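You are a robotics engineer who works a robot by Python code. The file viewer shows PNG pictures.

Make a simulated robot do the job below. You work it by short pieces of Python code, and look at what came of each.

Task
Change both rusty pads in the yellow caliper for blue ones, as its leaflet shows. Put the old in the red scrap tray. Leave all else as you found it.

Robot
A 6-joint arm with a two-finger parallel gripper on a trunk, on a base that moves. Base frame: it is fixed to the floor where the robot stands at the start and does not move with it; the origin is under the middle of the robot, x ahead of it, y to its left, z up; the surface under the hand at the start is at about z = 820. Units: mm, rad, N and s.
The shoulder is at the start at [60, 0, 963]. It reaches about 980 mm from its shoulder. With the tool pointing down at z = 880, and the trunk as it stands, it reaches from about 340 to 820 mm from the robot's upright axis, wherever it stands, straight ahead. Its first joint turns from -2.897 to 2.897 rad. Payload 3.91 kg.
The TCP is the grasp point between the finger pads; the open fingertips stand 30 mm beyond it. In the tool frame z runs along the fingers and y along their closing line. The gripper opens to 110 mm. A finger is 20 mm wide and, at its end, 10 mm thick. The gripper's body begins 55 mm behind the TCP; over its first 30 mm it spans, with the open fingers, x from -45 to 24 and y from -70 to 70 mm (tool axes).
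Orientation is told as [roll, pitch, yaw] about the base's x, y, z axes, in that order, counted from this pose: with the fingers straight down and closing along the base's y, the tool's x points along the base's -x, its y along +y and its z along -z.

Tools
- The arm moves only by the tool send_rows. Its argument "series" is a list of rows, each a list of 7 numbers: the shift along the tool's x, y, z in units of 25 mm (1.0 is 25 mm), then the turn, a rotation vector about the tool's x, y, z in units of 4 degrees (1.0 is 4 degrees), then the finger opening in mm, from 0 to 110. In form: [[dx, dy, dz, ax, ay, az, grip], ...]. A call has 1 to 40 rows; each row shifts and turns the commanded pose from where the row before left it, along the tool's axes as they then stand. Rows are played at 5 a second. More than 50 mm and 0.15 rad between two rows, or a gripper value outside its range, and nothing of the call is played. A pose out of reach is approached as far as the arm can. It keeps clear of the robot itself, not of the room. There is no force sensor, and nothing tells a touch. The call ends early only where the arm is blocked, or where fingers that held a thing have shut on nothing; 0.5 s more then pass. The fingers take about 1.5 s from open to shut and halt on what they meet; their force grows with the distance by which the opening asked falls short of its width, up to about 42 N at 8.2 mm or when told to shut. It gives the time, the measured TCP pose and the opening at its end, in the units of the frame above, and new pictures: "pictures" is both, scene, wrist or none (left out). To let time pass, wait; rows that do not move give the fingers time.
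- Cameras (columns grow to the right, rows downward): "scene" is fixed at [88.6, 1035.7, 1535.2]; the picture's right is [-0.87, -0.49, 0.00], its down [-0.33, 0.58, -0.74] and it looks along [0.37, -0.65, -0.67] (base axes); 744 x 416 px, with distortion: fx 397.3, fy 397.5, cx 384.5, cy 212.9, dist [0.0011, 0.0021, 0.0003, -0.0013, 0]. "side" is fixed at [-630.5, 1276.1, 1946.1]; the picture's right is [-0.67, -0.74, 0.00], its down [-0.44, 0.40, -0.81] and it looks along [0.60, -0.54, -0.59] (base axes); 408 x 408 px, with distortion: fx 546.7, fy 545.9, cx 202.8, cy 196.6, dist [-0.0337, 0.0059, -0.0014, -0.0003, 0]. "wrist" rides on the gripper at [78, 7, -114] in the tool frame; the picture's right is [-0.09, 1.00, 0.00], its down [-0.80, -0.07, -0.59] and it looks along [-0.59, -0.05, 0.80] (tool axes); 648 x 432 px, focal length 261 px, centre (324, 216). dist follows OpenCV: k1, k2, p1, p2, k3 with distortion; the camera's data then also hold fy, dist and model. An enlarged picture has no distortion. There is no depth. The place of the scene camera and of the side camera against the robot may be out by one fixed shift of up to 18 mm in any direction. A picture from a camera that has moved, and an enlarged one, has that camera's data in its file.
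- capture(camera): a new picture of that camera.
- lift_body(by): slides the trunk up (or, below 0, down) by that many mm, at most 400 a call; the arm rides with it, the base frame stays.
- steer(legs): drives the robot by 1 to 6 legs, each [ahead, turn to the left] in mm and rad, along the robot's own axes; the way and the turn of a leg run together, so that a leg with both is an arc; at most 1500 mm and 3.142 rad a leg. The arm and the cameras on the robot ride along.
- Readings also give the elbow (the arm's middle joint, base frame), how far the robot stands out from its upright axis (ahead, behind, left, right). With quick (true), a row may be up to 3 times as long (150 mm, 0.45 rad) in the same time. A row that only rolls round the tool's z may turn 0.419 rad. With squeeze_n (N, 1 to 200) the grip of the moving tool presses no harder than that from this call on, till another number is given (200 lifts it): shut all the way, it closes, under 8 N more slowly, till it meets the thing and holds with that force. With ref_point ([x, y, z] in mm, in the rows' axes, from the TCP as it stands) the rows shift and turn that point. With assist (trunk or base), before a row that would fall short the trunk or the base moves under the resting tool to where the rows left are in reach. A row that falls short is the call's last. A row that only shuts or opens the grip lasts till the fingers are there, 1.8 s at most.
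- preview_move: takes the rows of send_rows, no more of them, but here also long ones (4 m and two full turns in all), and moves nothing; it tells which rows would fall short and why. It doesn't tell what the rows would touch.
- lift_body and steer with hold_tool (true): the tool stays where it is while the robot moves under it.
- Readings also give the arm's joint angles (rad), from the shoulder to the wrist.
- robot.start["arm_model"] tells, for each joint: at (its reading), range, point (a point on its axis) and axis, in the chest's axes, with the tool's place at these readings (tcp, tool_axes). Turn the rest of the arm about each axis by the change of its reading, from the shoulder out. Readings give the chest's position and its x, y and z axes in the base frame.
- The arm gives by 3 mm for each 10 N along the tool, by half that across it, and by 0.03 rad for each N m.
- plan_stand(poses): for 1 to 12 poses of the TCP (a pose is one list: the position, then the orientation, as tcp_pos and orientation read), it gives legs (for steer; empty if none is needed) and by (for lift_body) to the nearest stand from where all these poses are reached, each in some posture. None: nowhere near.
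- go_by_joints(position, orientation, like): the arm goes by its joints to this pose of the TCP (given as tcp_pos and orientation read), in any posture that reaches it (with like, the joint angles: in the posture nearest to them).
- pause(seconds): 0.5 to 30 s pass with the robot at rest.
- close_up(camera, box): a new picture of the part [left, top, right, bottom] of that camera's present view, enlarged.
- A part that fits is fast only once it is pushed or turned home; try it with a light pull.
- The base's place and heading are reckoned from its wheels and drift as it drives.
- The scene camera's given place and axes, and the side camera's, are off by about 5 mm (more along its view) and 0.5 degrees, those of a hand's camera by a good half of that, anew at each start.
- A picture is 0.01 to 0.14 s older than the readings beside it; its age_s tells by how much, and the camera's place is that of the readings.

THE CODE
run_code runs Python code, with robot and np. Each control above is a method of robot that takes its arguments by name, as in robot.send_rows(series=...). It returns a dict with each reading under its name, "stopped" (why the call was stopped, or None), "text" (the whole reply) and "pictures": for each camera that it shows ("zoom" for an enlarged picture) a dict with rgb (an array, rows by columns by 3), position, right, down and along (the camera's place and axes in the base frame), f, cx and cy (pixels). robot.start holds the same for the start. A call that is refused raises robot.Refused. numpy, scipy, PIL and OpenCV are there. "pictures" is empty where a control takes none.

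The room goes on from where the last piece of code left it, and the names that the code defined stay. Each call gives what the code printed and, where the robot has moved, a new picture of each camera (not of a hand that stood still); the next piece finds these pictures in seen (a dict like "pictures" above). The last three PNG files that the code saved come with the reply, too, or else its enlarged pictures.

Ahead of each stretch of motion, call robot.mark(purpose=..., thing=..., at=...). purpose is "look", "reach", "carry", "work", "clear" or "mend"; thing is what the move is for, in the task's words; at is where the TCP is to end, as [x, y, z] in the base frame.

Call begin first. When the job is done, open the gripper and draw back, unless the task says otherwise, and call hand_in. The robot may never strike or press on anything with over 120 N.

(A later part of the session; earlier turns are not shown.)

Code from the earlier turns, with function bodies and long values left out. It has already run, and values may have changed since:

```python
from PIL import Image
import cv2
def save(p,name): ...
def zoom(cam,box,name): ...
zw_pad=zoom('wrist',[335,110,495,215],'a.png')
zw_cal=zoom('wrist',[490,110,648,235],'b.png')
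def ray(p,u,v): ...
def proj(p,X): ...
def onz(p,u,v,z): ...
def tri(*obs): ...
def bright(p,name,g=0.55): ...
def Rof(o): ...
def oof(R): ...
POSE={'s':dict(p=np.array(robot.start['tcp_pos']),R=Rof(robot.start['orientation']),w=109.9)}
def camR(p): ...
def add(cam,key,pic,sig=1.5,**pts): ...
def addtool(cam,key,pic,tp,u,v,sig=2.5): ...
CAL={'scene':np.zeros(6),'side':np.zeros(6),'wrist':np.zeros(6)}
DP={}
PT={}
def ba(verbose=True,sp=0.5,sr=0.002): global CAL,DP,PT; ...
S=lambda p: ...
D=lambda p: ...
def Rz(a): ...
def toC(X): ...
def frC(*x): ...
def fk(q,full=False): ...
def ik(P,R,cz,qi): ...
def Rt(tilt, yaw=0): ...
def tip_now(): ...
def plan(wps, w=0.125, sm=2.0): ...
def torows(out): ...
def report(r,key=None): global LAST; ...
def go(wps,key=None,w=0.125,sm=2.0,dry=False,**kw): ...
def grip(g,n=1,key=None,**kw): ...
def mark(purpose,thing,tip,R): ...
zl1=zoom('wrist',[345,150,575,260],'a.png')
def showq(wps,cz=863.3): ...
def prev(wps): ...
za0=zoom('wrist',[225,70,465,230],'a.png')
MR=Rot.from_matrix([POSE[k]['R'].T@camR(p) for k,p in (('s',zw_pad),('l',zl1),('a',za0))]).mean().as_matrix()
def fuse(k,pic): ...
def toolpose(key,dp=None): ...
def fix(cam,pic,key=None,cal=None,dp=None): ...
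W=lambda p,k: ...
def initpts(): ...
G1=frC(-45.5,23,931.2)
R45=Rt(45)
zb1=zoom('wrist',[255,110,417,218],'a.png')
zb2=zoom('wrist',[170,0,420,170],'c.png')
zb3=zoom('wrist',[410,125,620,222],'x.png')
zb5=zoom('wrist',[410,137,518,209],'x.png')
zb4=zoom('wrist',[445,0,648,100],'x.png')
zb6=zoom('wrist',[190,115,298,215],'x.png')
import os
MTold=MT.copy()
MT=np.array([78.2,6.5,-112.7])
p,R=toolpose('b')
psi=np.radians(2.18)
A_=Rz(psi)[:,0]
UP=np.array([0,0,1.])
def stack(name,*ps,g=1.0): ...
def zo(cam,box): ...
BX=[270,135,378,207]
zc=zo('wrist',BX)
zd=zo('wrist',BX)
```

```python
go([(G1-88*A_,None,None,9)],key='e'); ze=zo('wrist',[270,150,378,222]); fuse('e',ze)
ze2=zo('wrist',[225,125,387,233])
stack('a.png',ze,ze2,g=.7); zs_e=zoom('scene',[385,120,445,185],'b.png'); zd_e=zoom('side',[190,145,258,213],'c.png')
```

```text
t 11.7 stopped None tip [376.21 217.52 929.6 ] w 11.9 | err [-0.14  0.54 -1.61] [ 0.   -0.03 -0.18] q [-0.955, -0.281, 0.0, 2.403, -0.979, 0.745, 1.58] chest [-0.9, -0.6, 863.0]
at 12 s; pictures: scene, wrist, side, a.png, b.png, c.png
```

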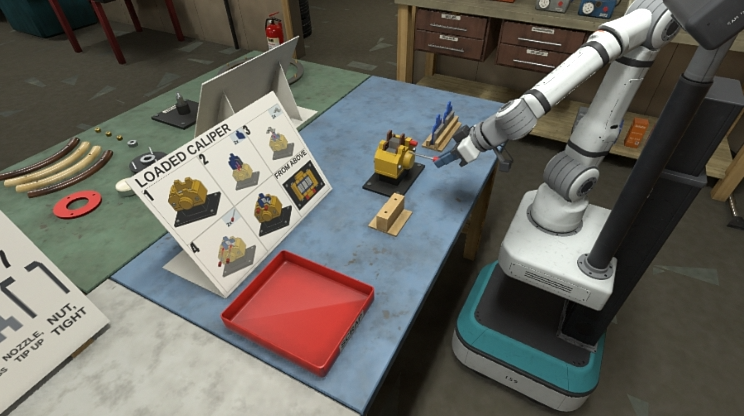

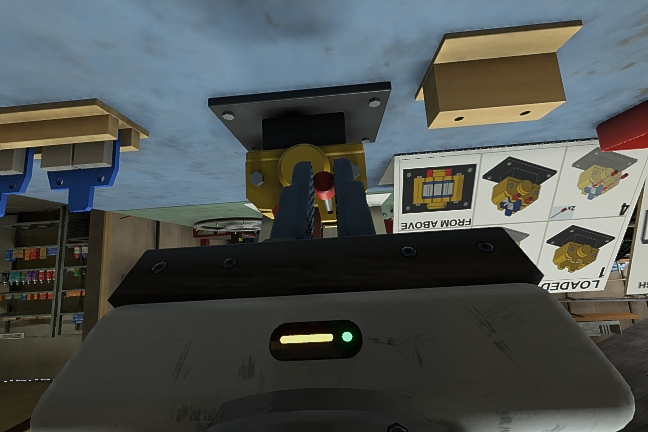

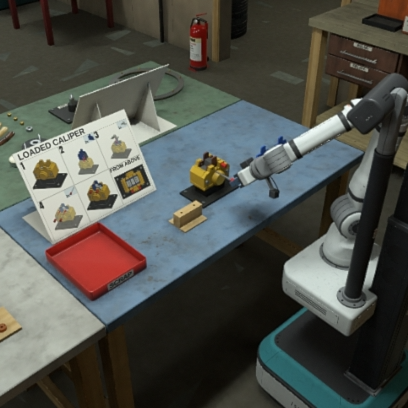

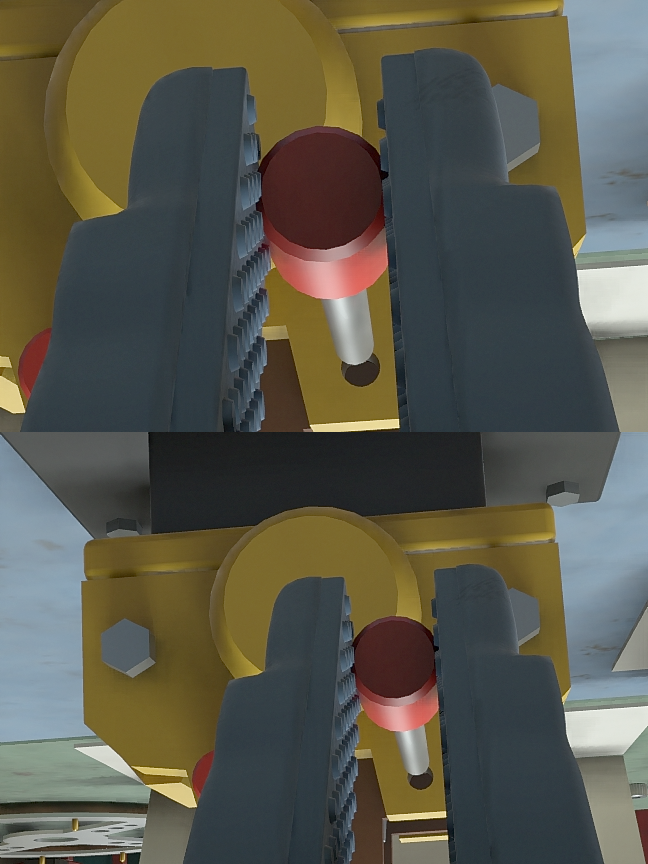

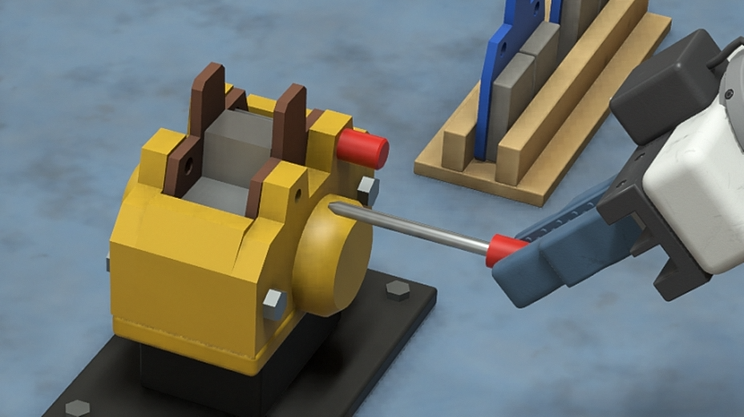

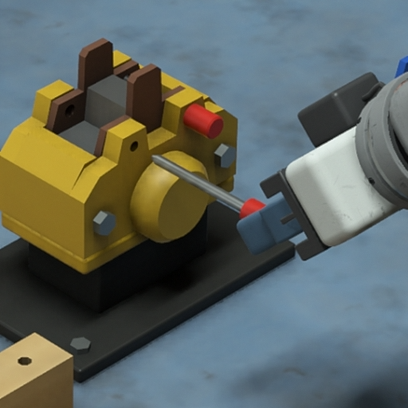

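```python
ze3=zo('wrist',[410,15,590,135]); ze4=zo('wrist',[0,90,190,217]); stack('a.png',ze3,ze4)
add('wrist','e',ze,eh1=(361,369),c1=(586,233),e1a=(311,424))
add('wrist','e',ze2,fb2=(125,213),c2=(84,296))
add('scene',None,zs_e,eh1=(298,194)); add('side',None,zd_e,eh1=(134,146))
initpts(); ba(False); print(toC(PT['eh1']),DP['e'])
p,R=toolpose('e')
X,r=tri((S(zs_e),329,206),(D(zd_e),153,157)); print('tip',toC(X),r,R.T@(X-p))
X,r=tri((S(zs_e),339,208.5),(D(zd_e),159,161),(W(ze,'e'),356,347)); print('cone base',toC(X),r,R.T@(X-p))
print('dist',(X-W(ze,'e')['position'])@W(ze,'e')['along'],(PT['eh1']-W(ze,'e')['position'])@W(ze,'e')['along'])
print('tipF',toC(p+30*R[:,2]))
def crop(pic,u,v,h=40,k=8,g=.7):
    im=np.pad(pic['rgb'],((h,h),(h,h),(0,0)))[v:v+2*h,u:u+2*h]; im=cv2.resize((255*(im/255.)**g).astype(np.uint8),None,fx=k,fy=k,interpolation=cv2.INTER_CUBIC)
    for x in range(u-h,u+h):
        if x%10==0: X=int((x-u+h+.5)*k); cv2.line(im,(X,0),(X,12),(255,255,255),1); cv2.putText(im,str(x),(X-14,26),0,.45,(255,255,255),1)
    for y in range(v-h,v+h):
        if y%10==0:
            Y=int((y-v+h+.5)*k); cv2.line(im,(0,Y),(12,Y),(255,255,255),1); cv2.putText(im,str(y),(14,Y+5),0,.45,(255,255,255),1)
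            for x in range(u-h,u+h):
                if x%10==0: cv2.circle(im,(int((x-u+h+.5)*k),Y),1,(0,255,255),-1)
    return im
Image.fromarray(np.hstack([crop(ze,355,345,50,6),crop(zs_e,325,205,50,6)])).save('b.png')
```

```text
[-34.49  23.05 936.8 ] [-0.16 -0.1  -0.1   0.    0.   -0.  ]
tip [-48.39  21.95 935.22] [0.1 0.1] [-64.76  -0.86  87.39]
cone base [-53.79  23.09 936.15] [0.31 0.43 0.28] [-61.59   0.26  82.91]
dist 240.00685862155225 258.9803411171126
tipF [-134.75   23.16  929.99]
at 12 s; pictures: a.png, b.png
```

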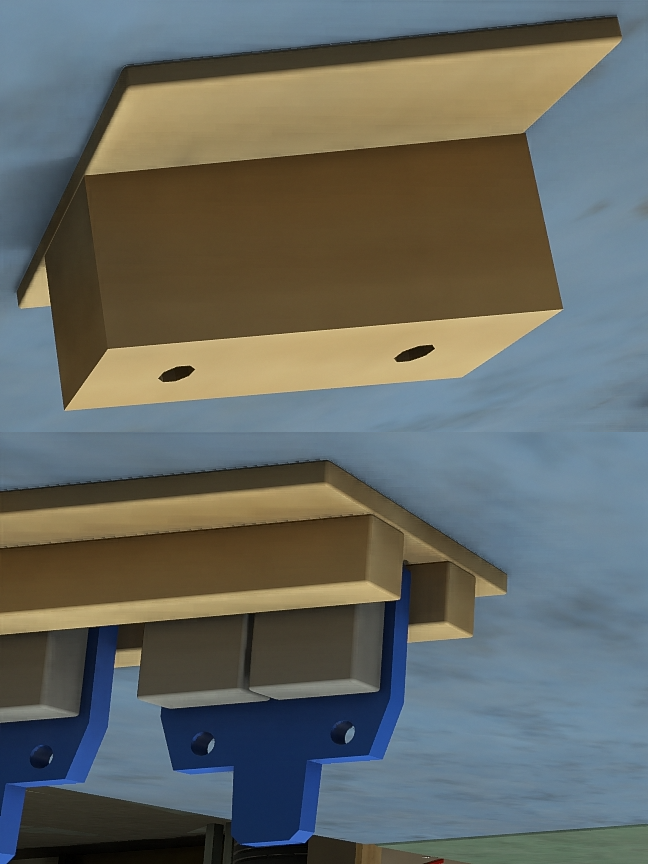

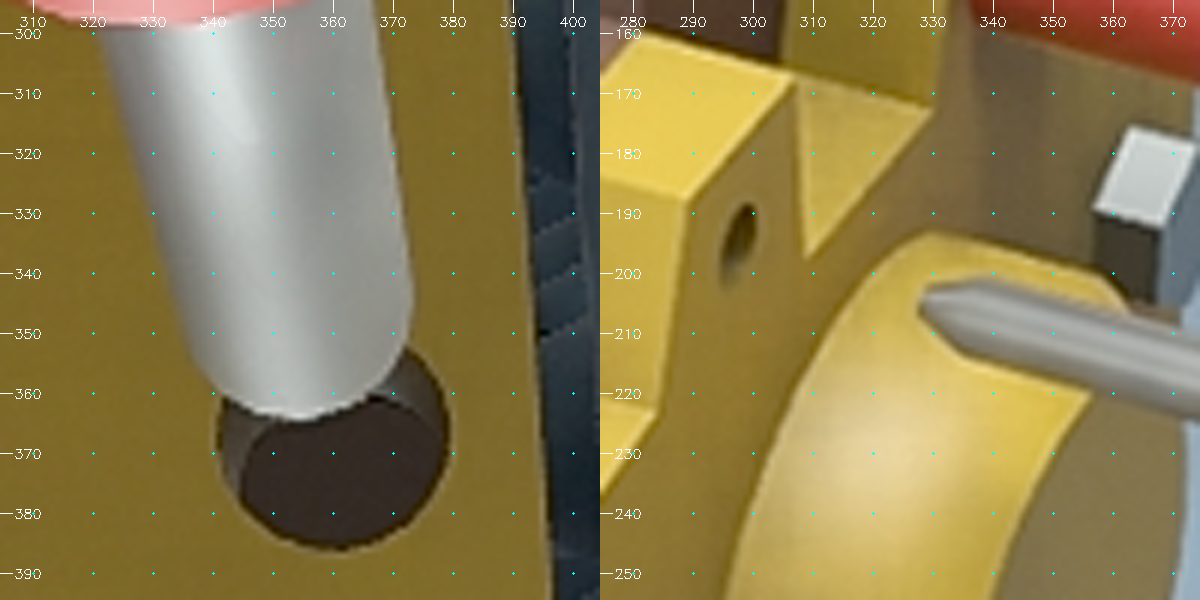

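```python
add('wrist','e',ze3,h2=(176.5,373.5),h1=(414.5,353.5),kmm=(107,349),kmp=(563,308),kpp=(463,377),kpm=(65,410),fmp=(622,36),fmm=(127,85))
add('wrist','e',ze4,hA1=(343,300),hA2=(203,311),hB1=(42,324),rtmp=(366,149),rpp=(507,163),rmp=(326,44))
initpts(); ba(False); print(PT['h1'],PT['h2'],PT['hA1'],PT['hA2'],PT['hB1'],PT['hB2'],toC(PT['eh1']))
PINTIP=np.array([-65,0,86.6])
def F_for(point,R,loc): return np.array(point)-R@loc+30*R[:,2]
RB=Rt(-45,-18)
H1=PT['h1'].copy(); H2=PT['h2'].copy()
mark('carry','first caliper pin',F_for(H1-36*UP,RB,PINTIP),RB)
wps=[([392,290,968],Rt(10,-5),None,30),(F_for(H1+12*UP,RB,PINTIP),RB,None,30)]
for p,R,g in plan(wps): print(p+R@PINTIP, toC(p+R@PINTIP)[:2])
go(wps+[(F_for(H1-40*UP,RB,PINTIP),RB,None,10)],dry=True)
```

```text
[434.14 395.11 868.58] [436.28 339.16 868.57] [482.27 -18.52 884.69] [484.   -64.53 884.76] [ 485.97 -118.35  884.72] [ 487.11 -164.43  885.01] [-34.52  23.08 936.95]
[463.24 223.65 936.32] [-47.33  25.57]
[465.49 233.24 934.02] [-44.71  35.07]
[467.46 246.4  930.92] [-42.24  48.14]
[468.13 259.61 928.04] [-41.07  61.31]
[467.55 272.88 925.54] [-41.14  74.6 ]
[466.18 285.94 921.65] [-42.02  87.7 ]
[464.43 298.71 914.93] [-43.28 100.52]
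[462.1  311.51 906.99] [-45.12 113.4 ]
[458.89 324.64 899.9 ] [-47.82 126.65]
[454.92 338.11 893.78] [-51.28 140.27]
[450.3  351.93 888.72] [-55.37 154.25]
[445.19 366.07 884.8 ] [-59.94 168.57]
[439.73 380.52 882.07] [-64.84 183.22]
[435.62 391.26 880.86] [-68.55 194.11]
[434.14 395.11 880.58] [-69.88 198.02]
21 every row is in reach
at 12 s; pictures: scene, wrist, side
```

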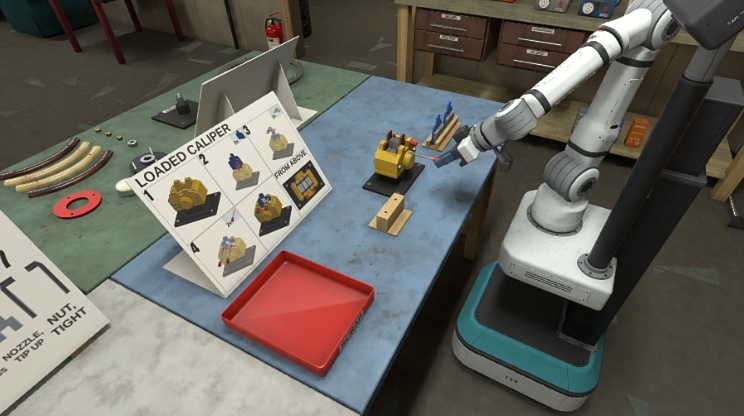

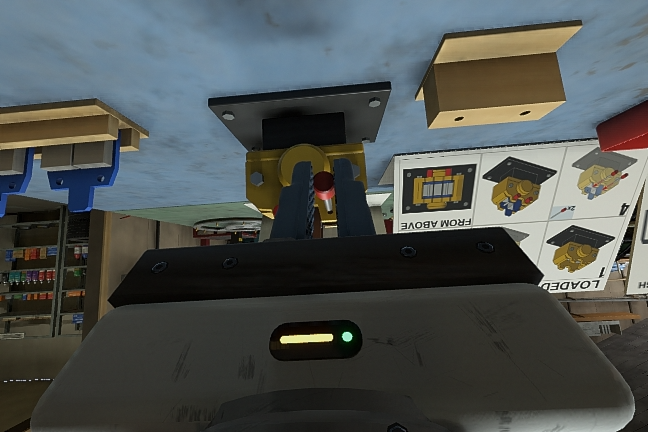

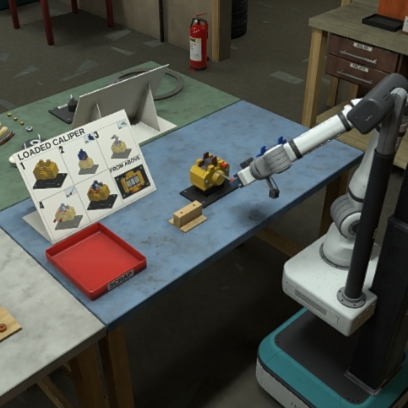

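```python
VIA=([380,290,978],Rt(10,-5),None,30)
go([VIA,(F_for(H1+16*UP,RB,PINTIP),RB,None,30),(F_for(H1+8*UP,RB,PINTIP),RB,None,8)],key='f')
BP=[270,160,378,232]
zf=zo('wrist',BP); fuse('f',zf); zf2=zo('wrist',[215,110,395,230]); zf3=zo('wrist',[0,150,200,290])
stack('a.png',zf,zf2); zs_f=zoom('scene',[362,160,422,220],'b.png'); zd_f=zoom('side',[150,165,218,233],'c.png')
print(proj(W(zf,'f'),H1))
```

```text
t 15.2 stopped None tip [428.34 397.27 962.3 ] w 12.1 | err [-0.04  0.65 -0.28] [-0.07  0.06  0.26] q [-0.588, 0.627, 0.0, 1.145, 0.6, 1.887, 0.897] chest [-0.8, -0.7, 863.0]
[353.05 298.94]
at 15 s; pictures: scene, wrist, side, a.png, b.png, c.png
```

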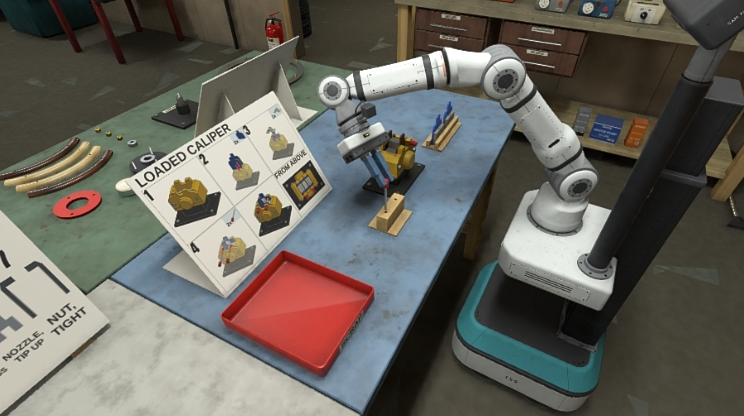

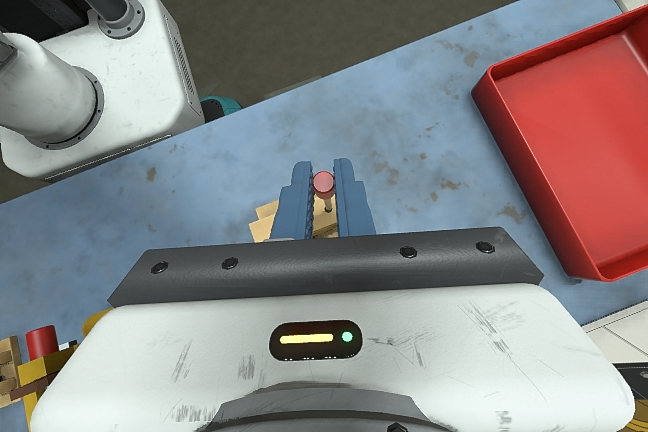

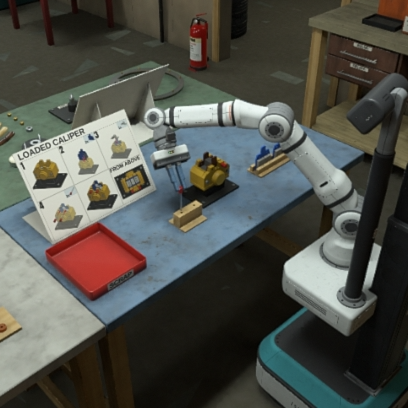

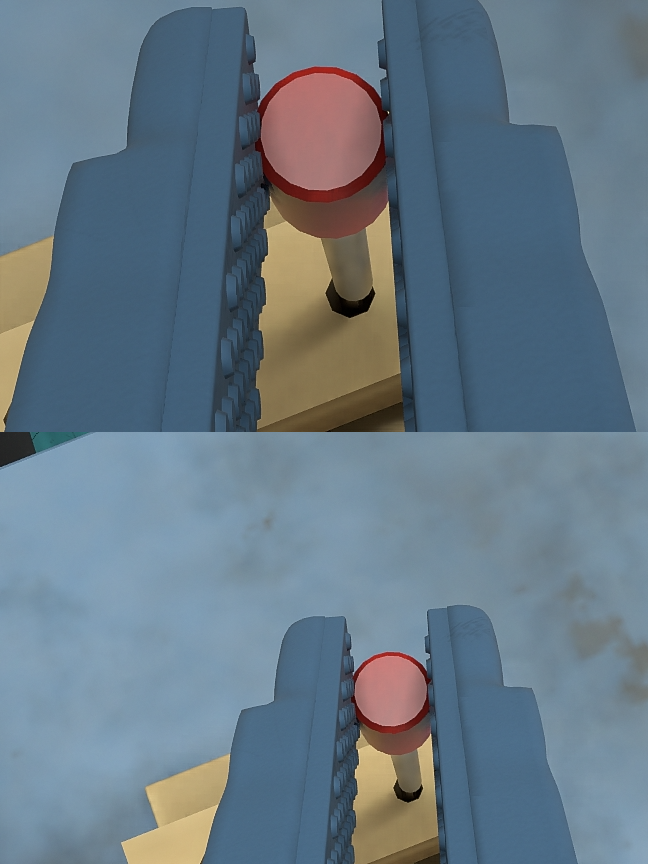

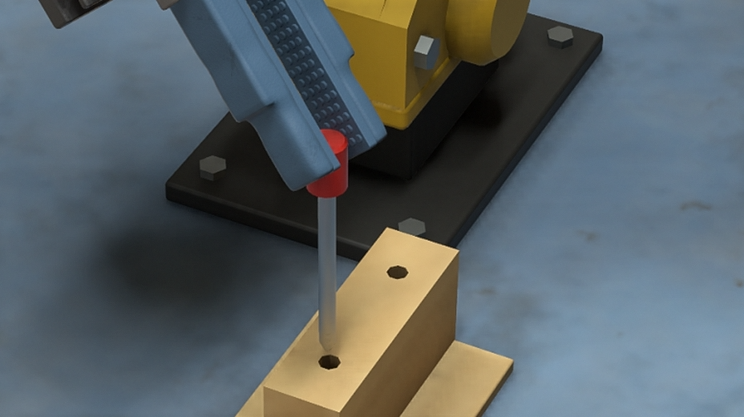

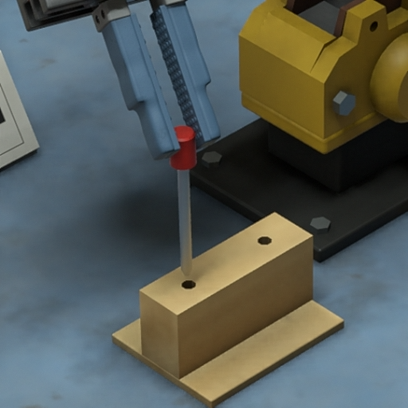

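```python
add('wrist','f',zf,h1=(350.5,294)); add('wrist','f',zf2,fmm=(146,356),kmm=(121,411)); ba(False); print(DP['f'],PT['h1'],CAL['wrist'])
p,R=toolpose('f'); hole=onz(W(zf,'f'),350.5,294,H1[2]); cb=onz(W(zf,'f'),353.5,284,(p+R@[-61.4,0,83.1])[2])
dl=(hole-cb)*[1,1,0]; print(hole,cb,dl)
assert np.linalg.norm(dl)<2
go([(F_for(H1+2*UP+dl,RB,PINTIP),RB,None,5),(F_for(H1-34*UP+dl,RB,PINTIP),RB,None,8)],key='g')
zg=zo('wrist',BP); fuse('g',zg); save(zg,'a.png'); zs_g2=zoom('scene',[362,175,422,235],'b.png')
```

```text
[ 0.27 -0.06  0.01 -0.   -0.    0.  ] [433.68 394.94 868.74] [-0.42  3.31  0.23 -0.    0.01 -0.  ]
[433.61 394.91 868.58] [434.52 395.6  881.21] [-0.91 -0.69 -0.  ]
t 17.2 stopped None tip [427.83 396.62 919.8 ] w 12.1 | err [ 0.37  0.74 -0.78] [-0.07  0.06  0.37] q [-0.588, 0.642, 0.0, 1.232, 0.583, 1.801, 0.836] chest [-0.8, -0.6, 863.0]
at 17 s; pictures: scene, wrist, side, a.png, b.png
```

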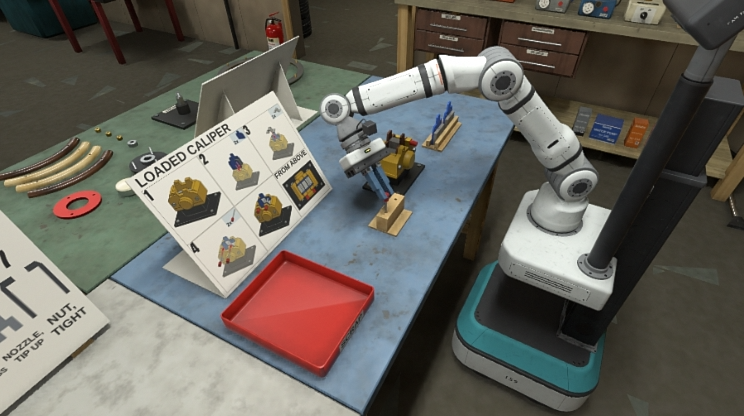

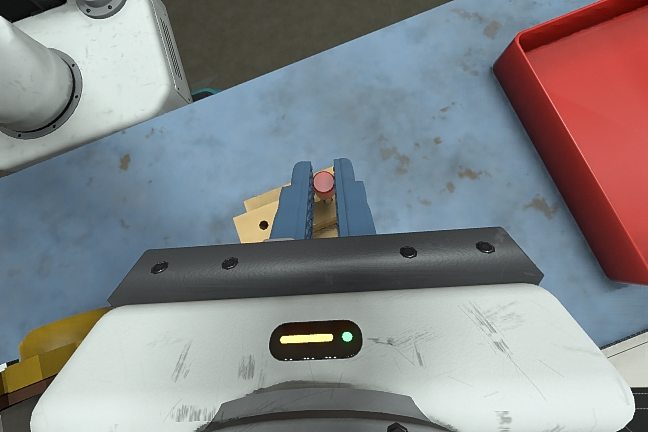

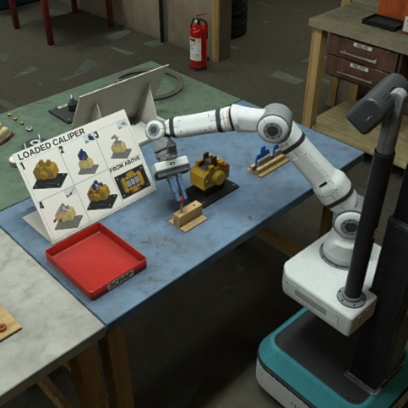

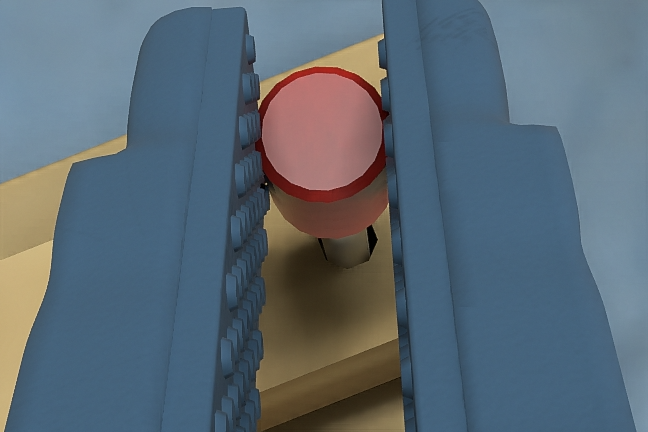

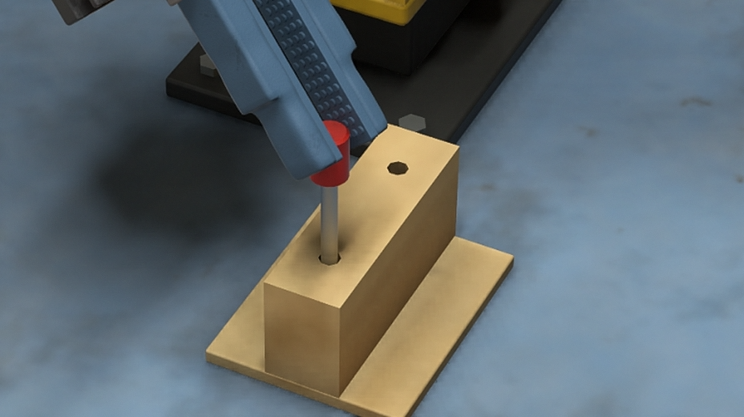

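```python
zg2=zo('wrist',[215,180,323,252])
go([(F_for(H1-38.5*UP+dl,RB,PINTIP),RB,None,5)],sm=1)
mark('clear','first caliper pin',tip_now(),RB)
grip(30,key='h'); zh=zo('wrist',[270,150,378,222]); fuse('h',zh); stack('a.png',zh,zg2); zs_h=zoom('scene',[362,175,422,235],'b.png')
```

```text
t 17.9 stopped None tip [427.04 396.77 915.2 ] w 12.1 | err [-0.43  0.84 -0.88] [-0.07  0.06  0.26] q [-0.588, 0.646, 0.0, 1.239, 0.581, 1.794, 0.831] chest [-0.7, -0.6, 863.0]
t 18.6 stopped None tip [427.46 397.01 914.22] w 30.0 | err [-0.03  0.94 -1.88] [ 0.03  0.09 -0.05] q [-0.588, 0.644, 0.0, 1.243, 0.583, 1.789, 0.833] chest [-0.8, -0.7, 863.0]
at 19 s; pictures: scene, wrist, side, a.png, b.png
```

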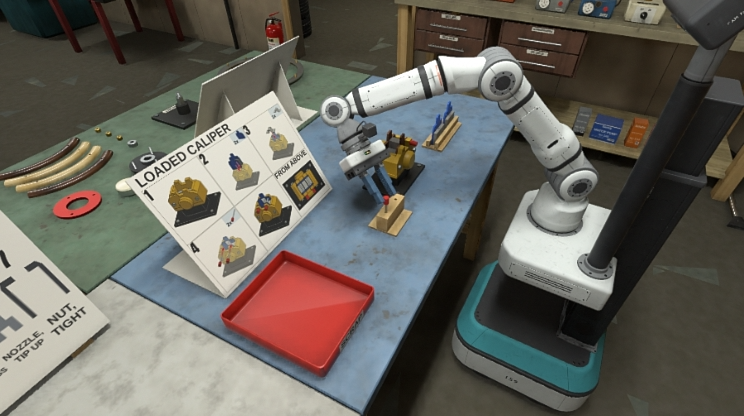

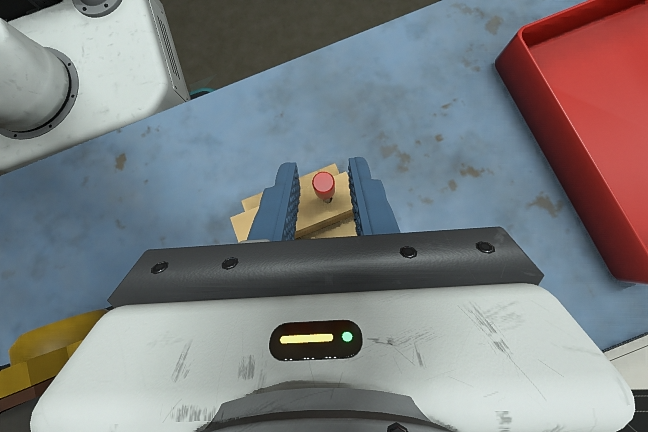

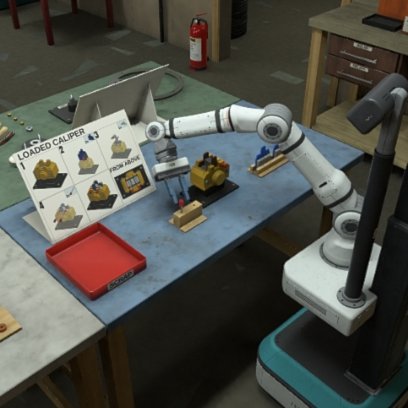

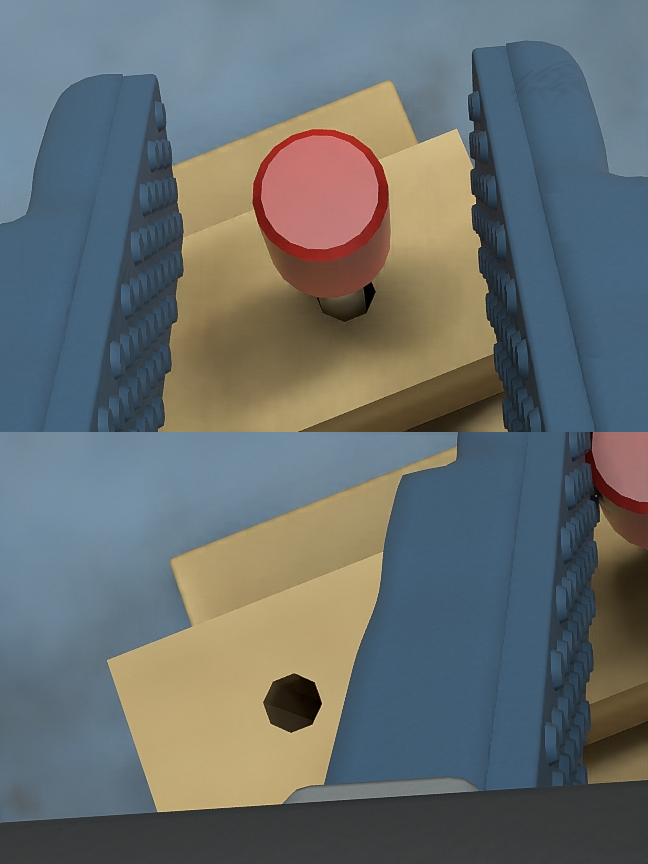

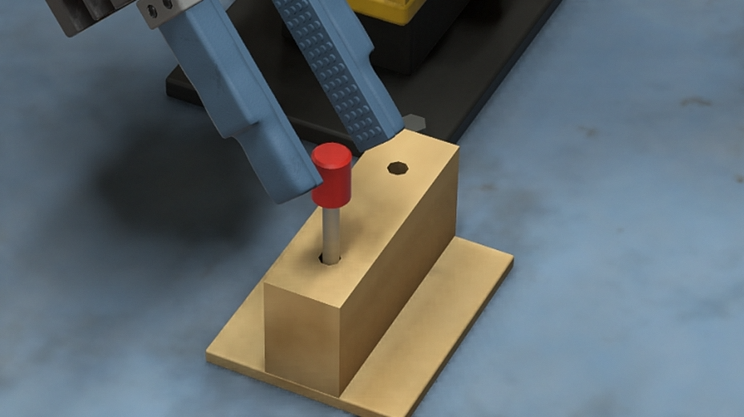

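```python
add('wrist','g',zg2,h2=(292.5,271),kmm=(107,228),fmm=(172,130)); add('wrist','h',zh,kmp=(457,129),fmp=(390,83))
ba(False); print(PT['h1'],PT['h2'],toC(PT['pin1']),toC(PT['pin2']),toC(PT['eh1']))
for k in 'bcefgh':
    p,R=toolpose(k); print(k,p+30*R[:,2]-POSE[k]['cp']-30*POSE[k]['cR'][:,2])
R45=Rt(45); OFF=np.array([0.3,-0.9,0.4])
G2=frC(-46.3,-23,930.8)+OFF
mark('reach','second caliper pin',G2,R45)
wps=[(tip_now()+[6,0,30],RB,30,14),([415,280,968],Rt(0,-8),30,30),(G2-28*R45[:,2],R45,30,30),(G2,R45,30,9)]
go(wps,dry=True); go(wps,key='i')
zi=zo('wrist',[255,110,417,218]); fuse('i',zi); save(zi,'a.png'); zs_i=zoom('scene',[375,115,435,180],'b.png')
print(proj(W(zi,'i'),[PT[n] for n in('pin2','e2a','eh1','e1a')]))
```

```text
[433.66 395.1  868.64] [435.85 339.2  868.63] [-53.75  23.21 936.52] [-53.7  -22.96 936.56] [-34.85  23.21 937.01]
b [-0.35  0.92 -0.57]
c [-0.19  1.35 -0.51]
e [-0.94  0.97 -1.01]
f [ 0.38  0.73 -0.44]
g [ 1.1   0.17 -0.74]
h [ 0.96  0.39 -1.13]
21 every row is in reach
t 23.1 stopped None tip [467.35 175.6  929.84] w 30.0 | err [ 0.99  1.35 -1.31] [-0.13  0.13  0.11] q [-0.611, -0.188, 0.0, 2.325, -0.937, 0.496, 1.302] chest [-0.8, -0.6, 863.0]
[[272.49 286.13]
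 [224.77 377.01]
 [563.71 300.39]
 [512.96 355.95]]
at 23 s; pictures: scene, wrist, side, a.png, b.png
```

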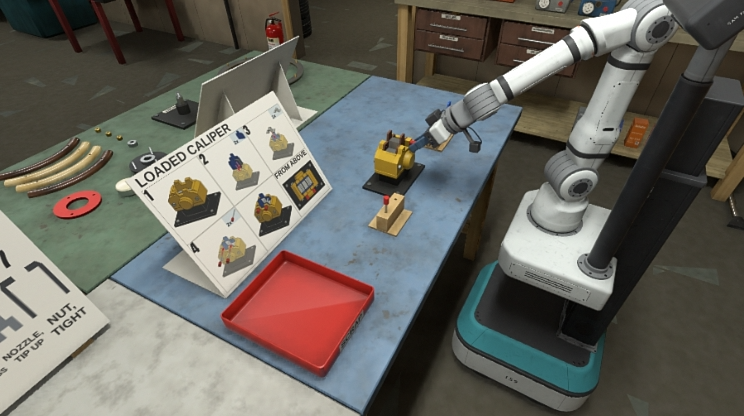

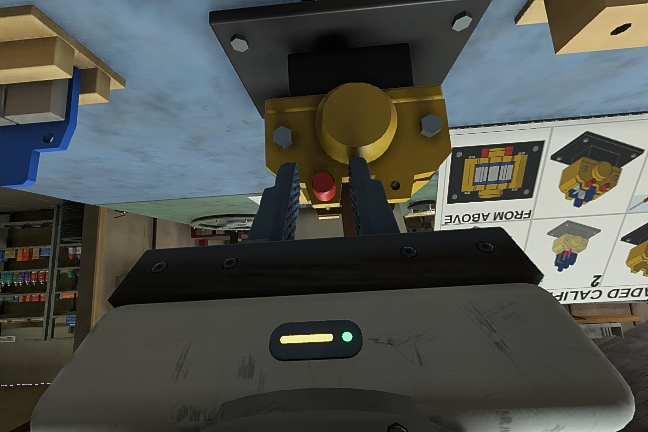

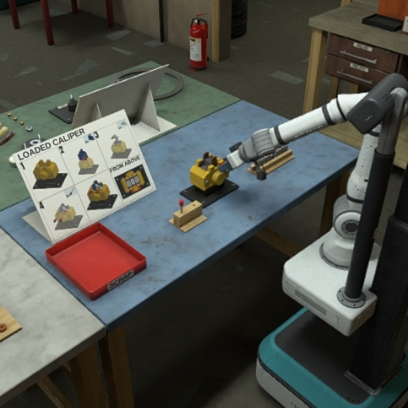

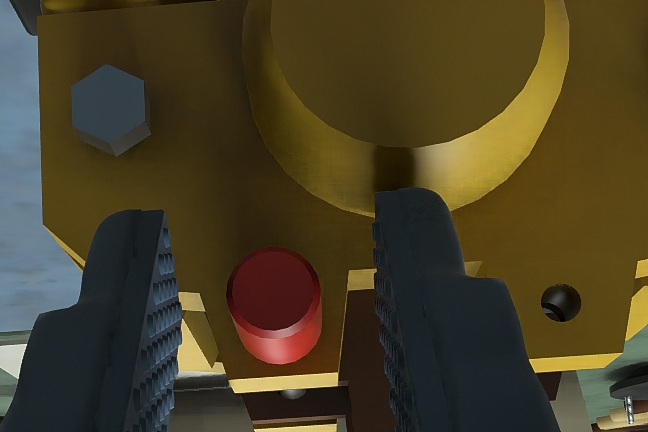

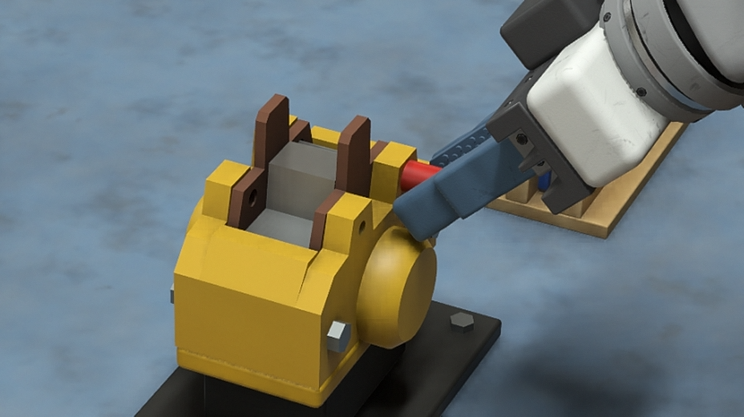

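```python
add('wrist','i',zi,pin2=(271,289),eh1=(561,303),fb2=(108,104),c2=(43,224),e2a=(228,379),e2b=(338,373),e2c=(337,386),e2d=(234,393))
grip(0)
mark('work','second caliper pin',G2-88*A_,R45)
go([(G2-15*A_,None,None,6),(G2-88*A_,None,None,9)],key='j'); zj=zo('wrist',[270,150,378,222]); fuse('j',zj)
zj2=zo('wrist',[260,125,422,233])
stack('a.png',zj,zj2,g=.7); zs_j=zoom('scene',[385,115,445,180],'b.png'); zd_j=zoom('side',[190,140,258,208],'c.png')
```

```text
t 23.9 stopped None tip [466.25 176.   931.64] w 12.4 | err [-0.11  1.75  0.49] [-0.13  0.13  0.11] q [-0.613, -0.188, 0.0, 2.323, -0.932, 0.497, 1.299] chest [-0.9, -0.7, 863.0]
t 26.9 stopped None tip [379.65 172.   931.64] w 12.0 | err [1.23 1.1  0.49] [-0.13  0.13  0.11] q [-0.82, -0.384, 0.0, 2.475, -0.934, 0.667, 1.428] chest [-0.9, -0.7, 863.0]
at 27 s; pictures: scene, wrist, side, a.png, b.png, c.png
```

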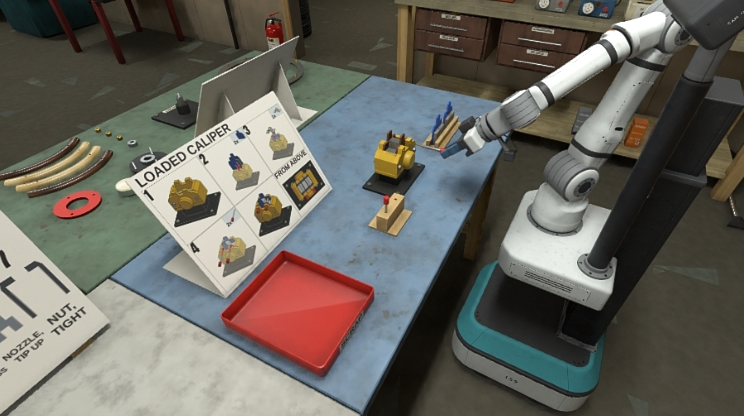

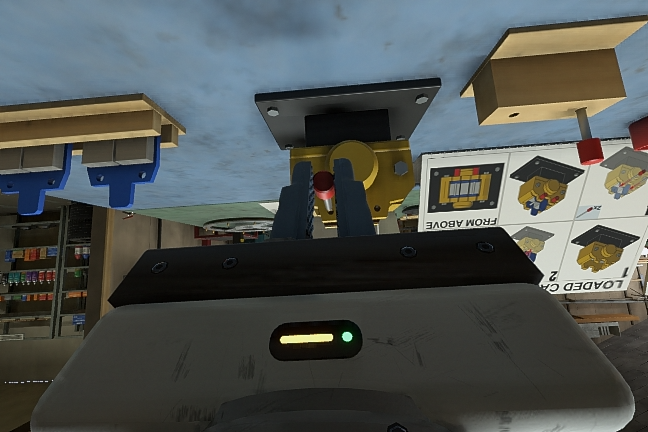

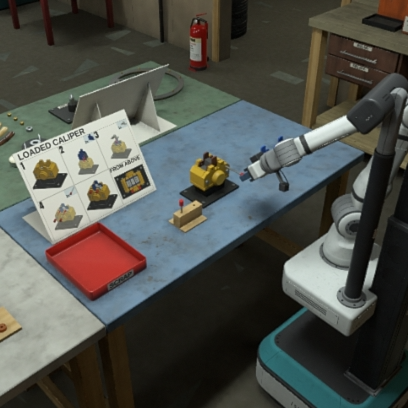

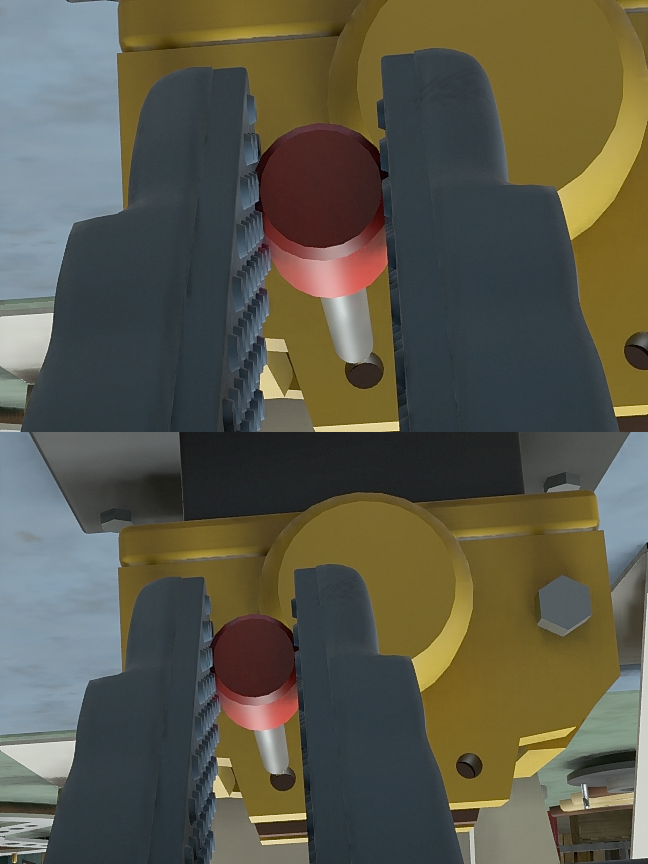

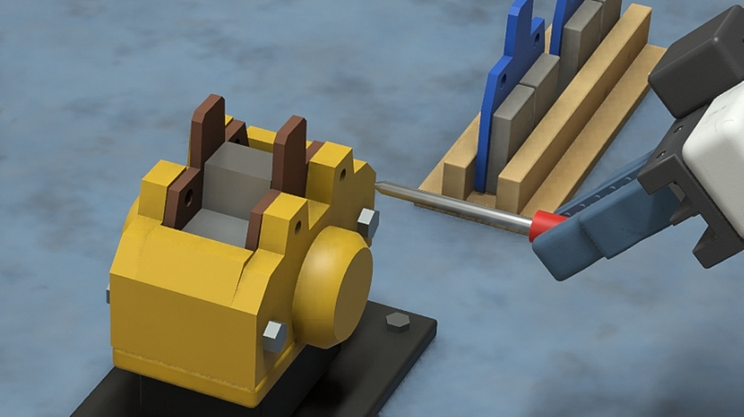

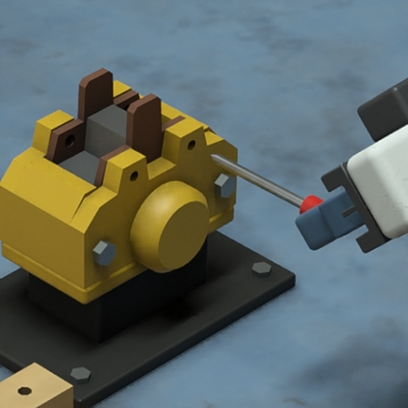

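```python
zj3=zo('wrist',[0,120,165,230]); save(zj3,'c.png')
add('wrist','j',zj,eh2=(364,370)); add('wrist','j',zj2,eh1=(469,333.5),fb1=(564,170),c1=(619,242),e1b=(508,372))
add('scene',None,zs_j,eh2=(343,174)); add('side',None,zd_j,eh2=(192,144))
initpts(); ba(False); print(toC(PT['eh1']),toC(PT['eh2']))
H2c=PT['h2']+[-0.6,-0.5,0]
mark('carry','second caliper pin',F_for(H2c-41*UP,RB,PINTIP),RB)
wps=[([376,250,984],Rt(10,-5),None,30),(F_for(H2c+16*UP,RB,PINTIP),RB,None,30),(F_for(H2c+8*UP,RB,PINTIP),RB,None,8)]
tp=np.array([toC(p+R@PINTIP) for p,R,g in plan(wps)]); print(tp[:8])
assert (tp[:,0]<-45).all() and (tp[abs(tp[:,1])<25,2]>928).all()
go(wps,key='k')
zk=zo('wrist',BP); fuse('k',zk); save(zk,'a.png'); zs_k=zoom('scene',[362,160,422,220],'b.png')
print(proj(W(zk,'k'),PT['h2']))
```

```text
[-34.69  23.17 937.18] [-35.14 -22.5  937.41]
[[-47.88 -20.19 937.15]
 [-47.87  -9.69 937.18]
 [-48.98   4.75 937.28]
 [-51.39  19.28 937.61]
 [-55.05  33.92 938.3 ]
 [-58.03  47.48 936.38]
 [-58.73  59.1  929.43]
 [-58.51  69.86 920.02]]
t 30.6 stopped None tip [430.17 340.69 961.34] w 12.1 | err [ 0.5   0.24 -1.5 ] [ 0.04 -0.15 -0.25] q [-0.51, 0.543, 0.0, 1.286, 0.553, 1.876, 0.801] chest [-0.6, -0.6, 863.0]
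[355.98 292.17]
at 31 s; pictures: scene, wrist, side, c.png, a.png, b.png
```

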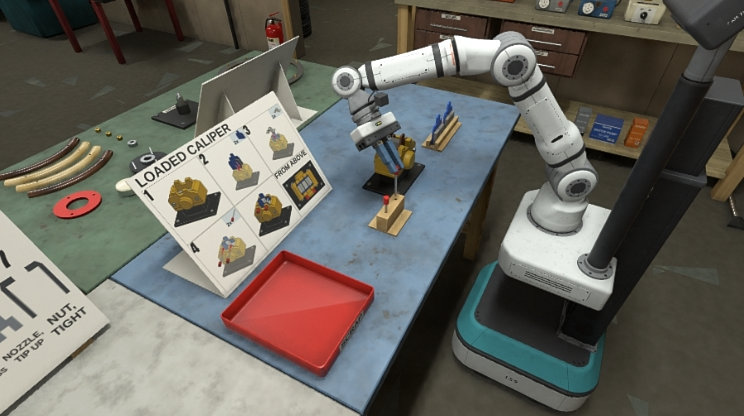

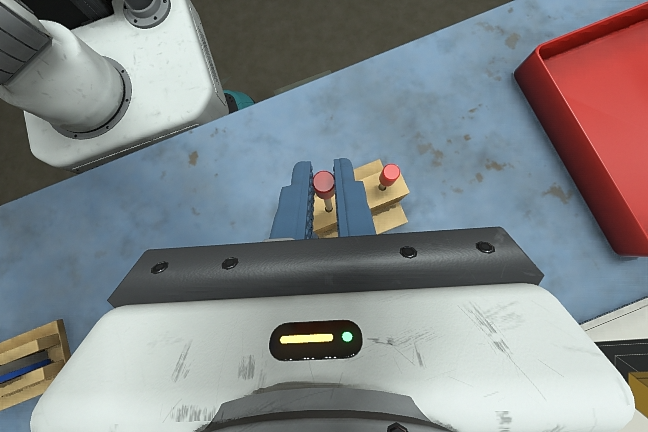

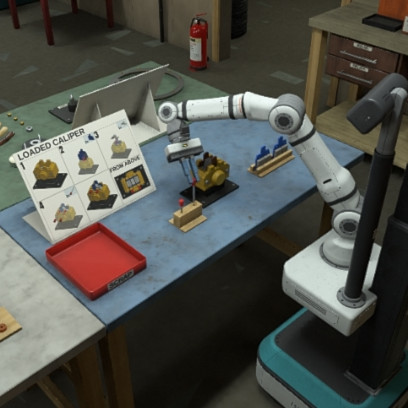

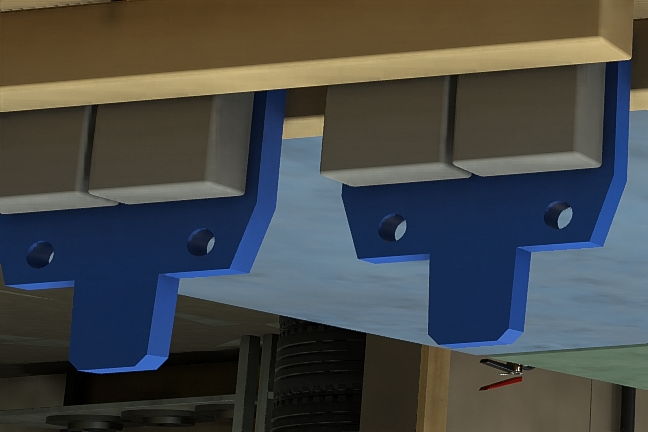

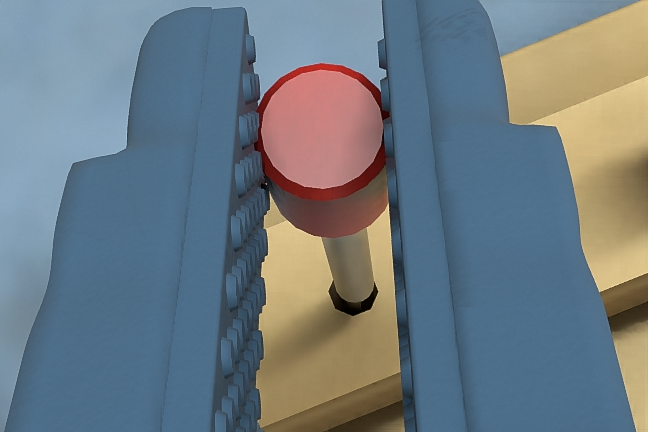

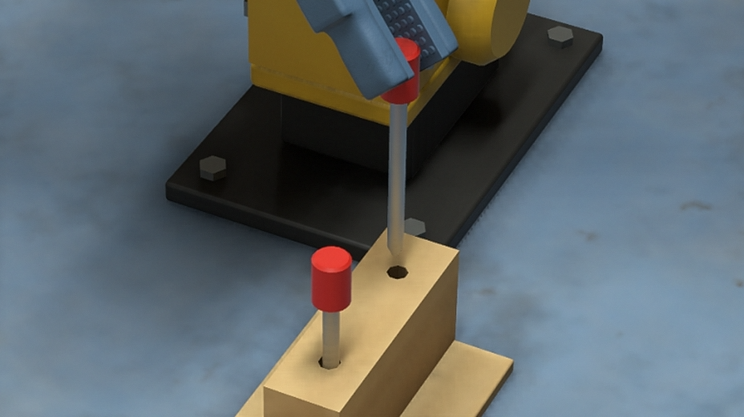

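```python
add('wrist','k',zk,h2=(353.5,292)); add('wrist','j',zj3,hA1=(558.5,215),hA2=(393,227),hB1=(201,242),hB2=(40,255))
p,R=toolpose('k'); hole=onz(W(zk,'k'),353.5,292,H2[2]); cb=onz(W(zk,'k'),354,284,(p+R@[-61.4,0,83.1])[2])
dl2=(hole-cb)*[1,1,0]; print(dl2); assert np.linalg.norm(dl2)<2
go([(F_for(H2c+2*UP+dl2,RB,PINTIP),RB,None,5),(F_for(H2c-41*UP+dl2,RB,PINTIP),RB,None,8)])
mark('clear','second caliper pin',tip_now(),RB)
grip(30,key='m'); zm=zo('wrist',[270,150,378,222]); fuse('m',zm); save(zm,'a.png'); zs_m=zoom('scene',[362,175,422,235],'b.png')
Image.fromarray(np.hstack([crop(zs_j,235,190,70,5),crop(zd_j,100,140,70,5)])).save('c.png')
```

```text
[-0.85 -0.21 -0.  ]
t 32.6 stopped None tip [428.86 340.23 913.24] w 12.1 | err [ 0.05  0.05 -0.6 ] [-0.04 -0.13 -0.17] q [-0.51, 0.565, 0.0, 1.379, 0.536, 1.777, 0.738] chest [-0.7, -0.6, 863.0]
t 33.4 stopped None tip [427.76 339.73 914.84] w 30.4 | err [-1.05 -0.45  1.  ] [-0.04 -0.13 -0.17] q [-0.508, 0.564, 0.0, 1.381, 0.536, 1.777, 0.738] chest [-0.8, -0.7, 863.0]
at 34 s; pictures: scene, wrist, side, a.png, b.png, c.png
```

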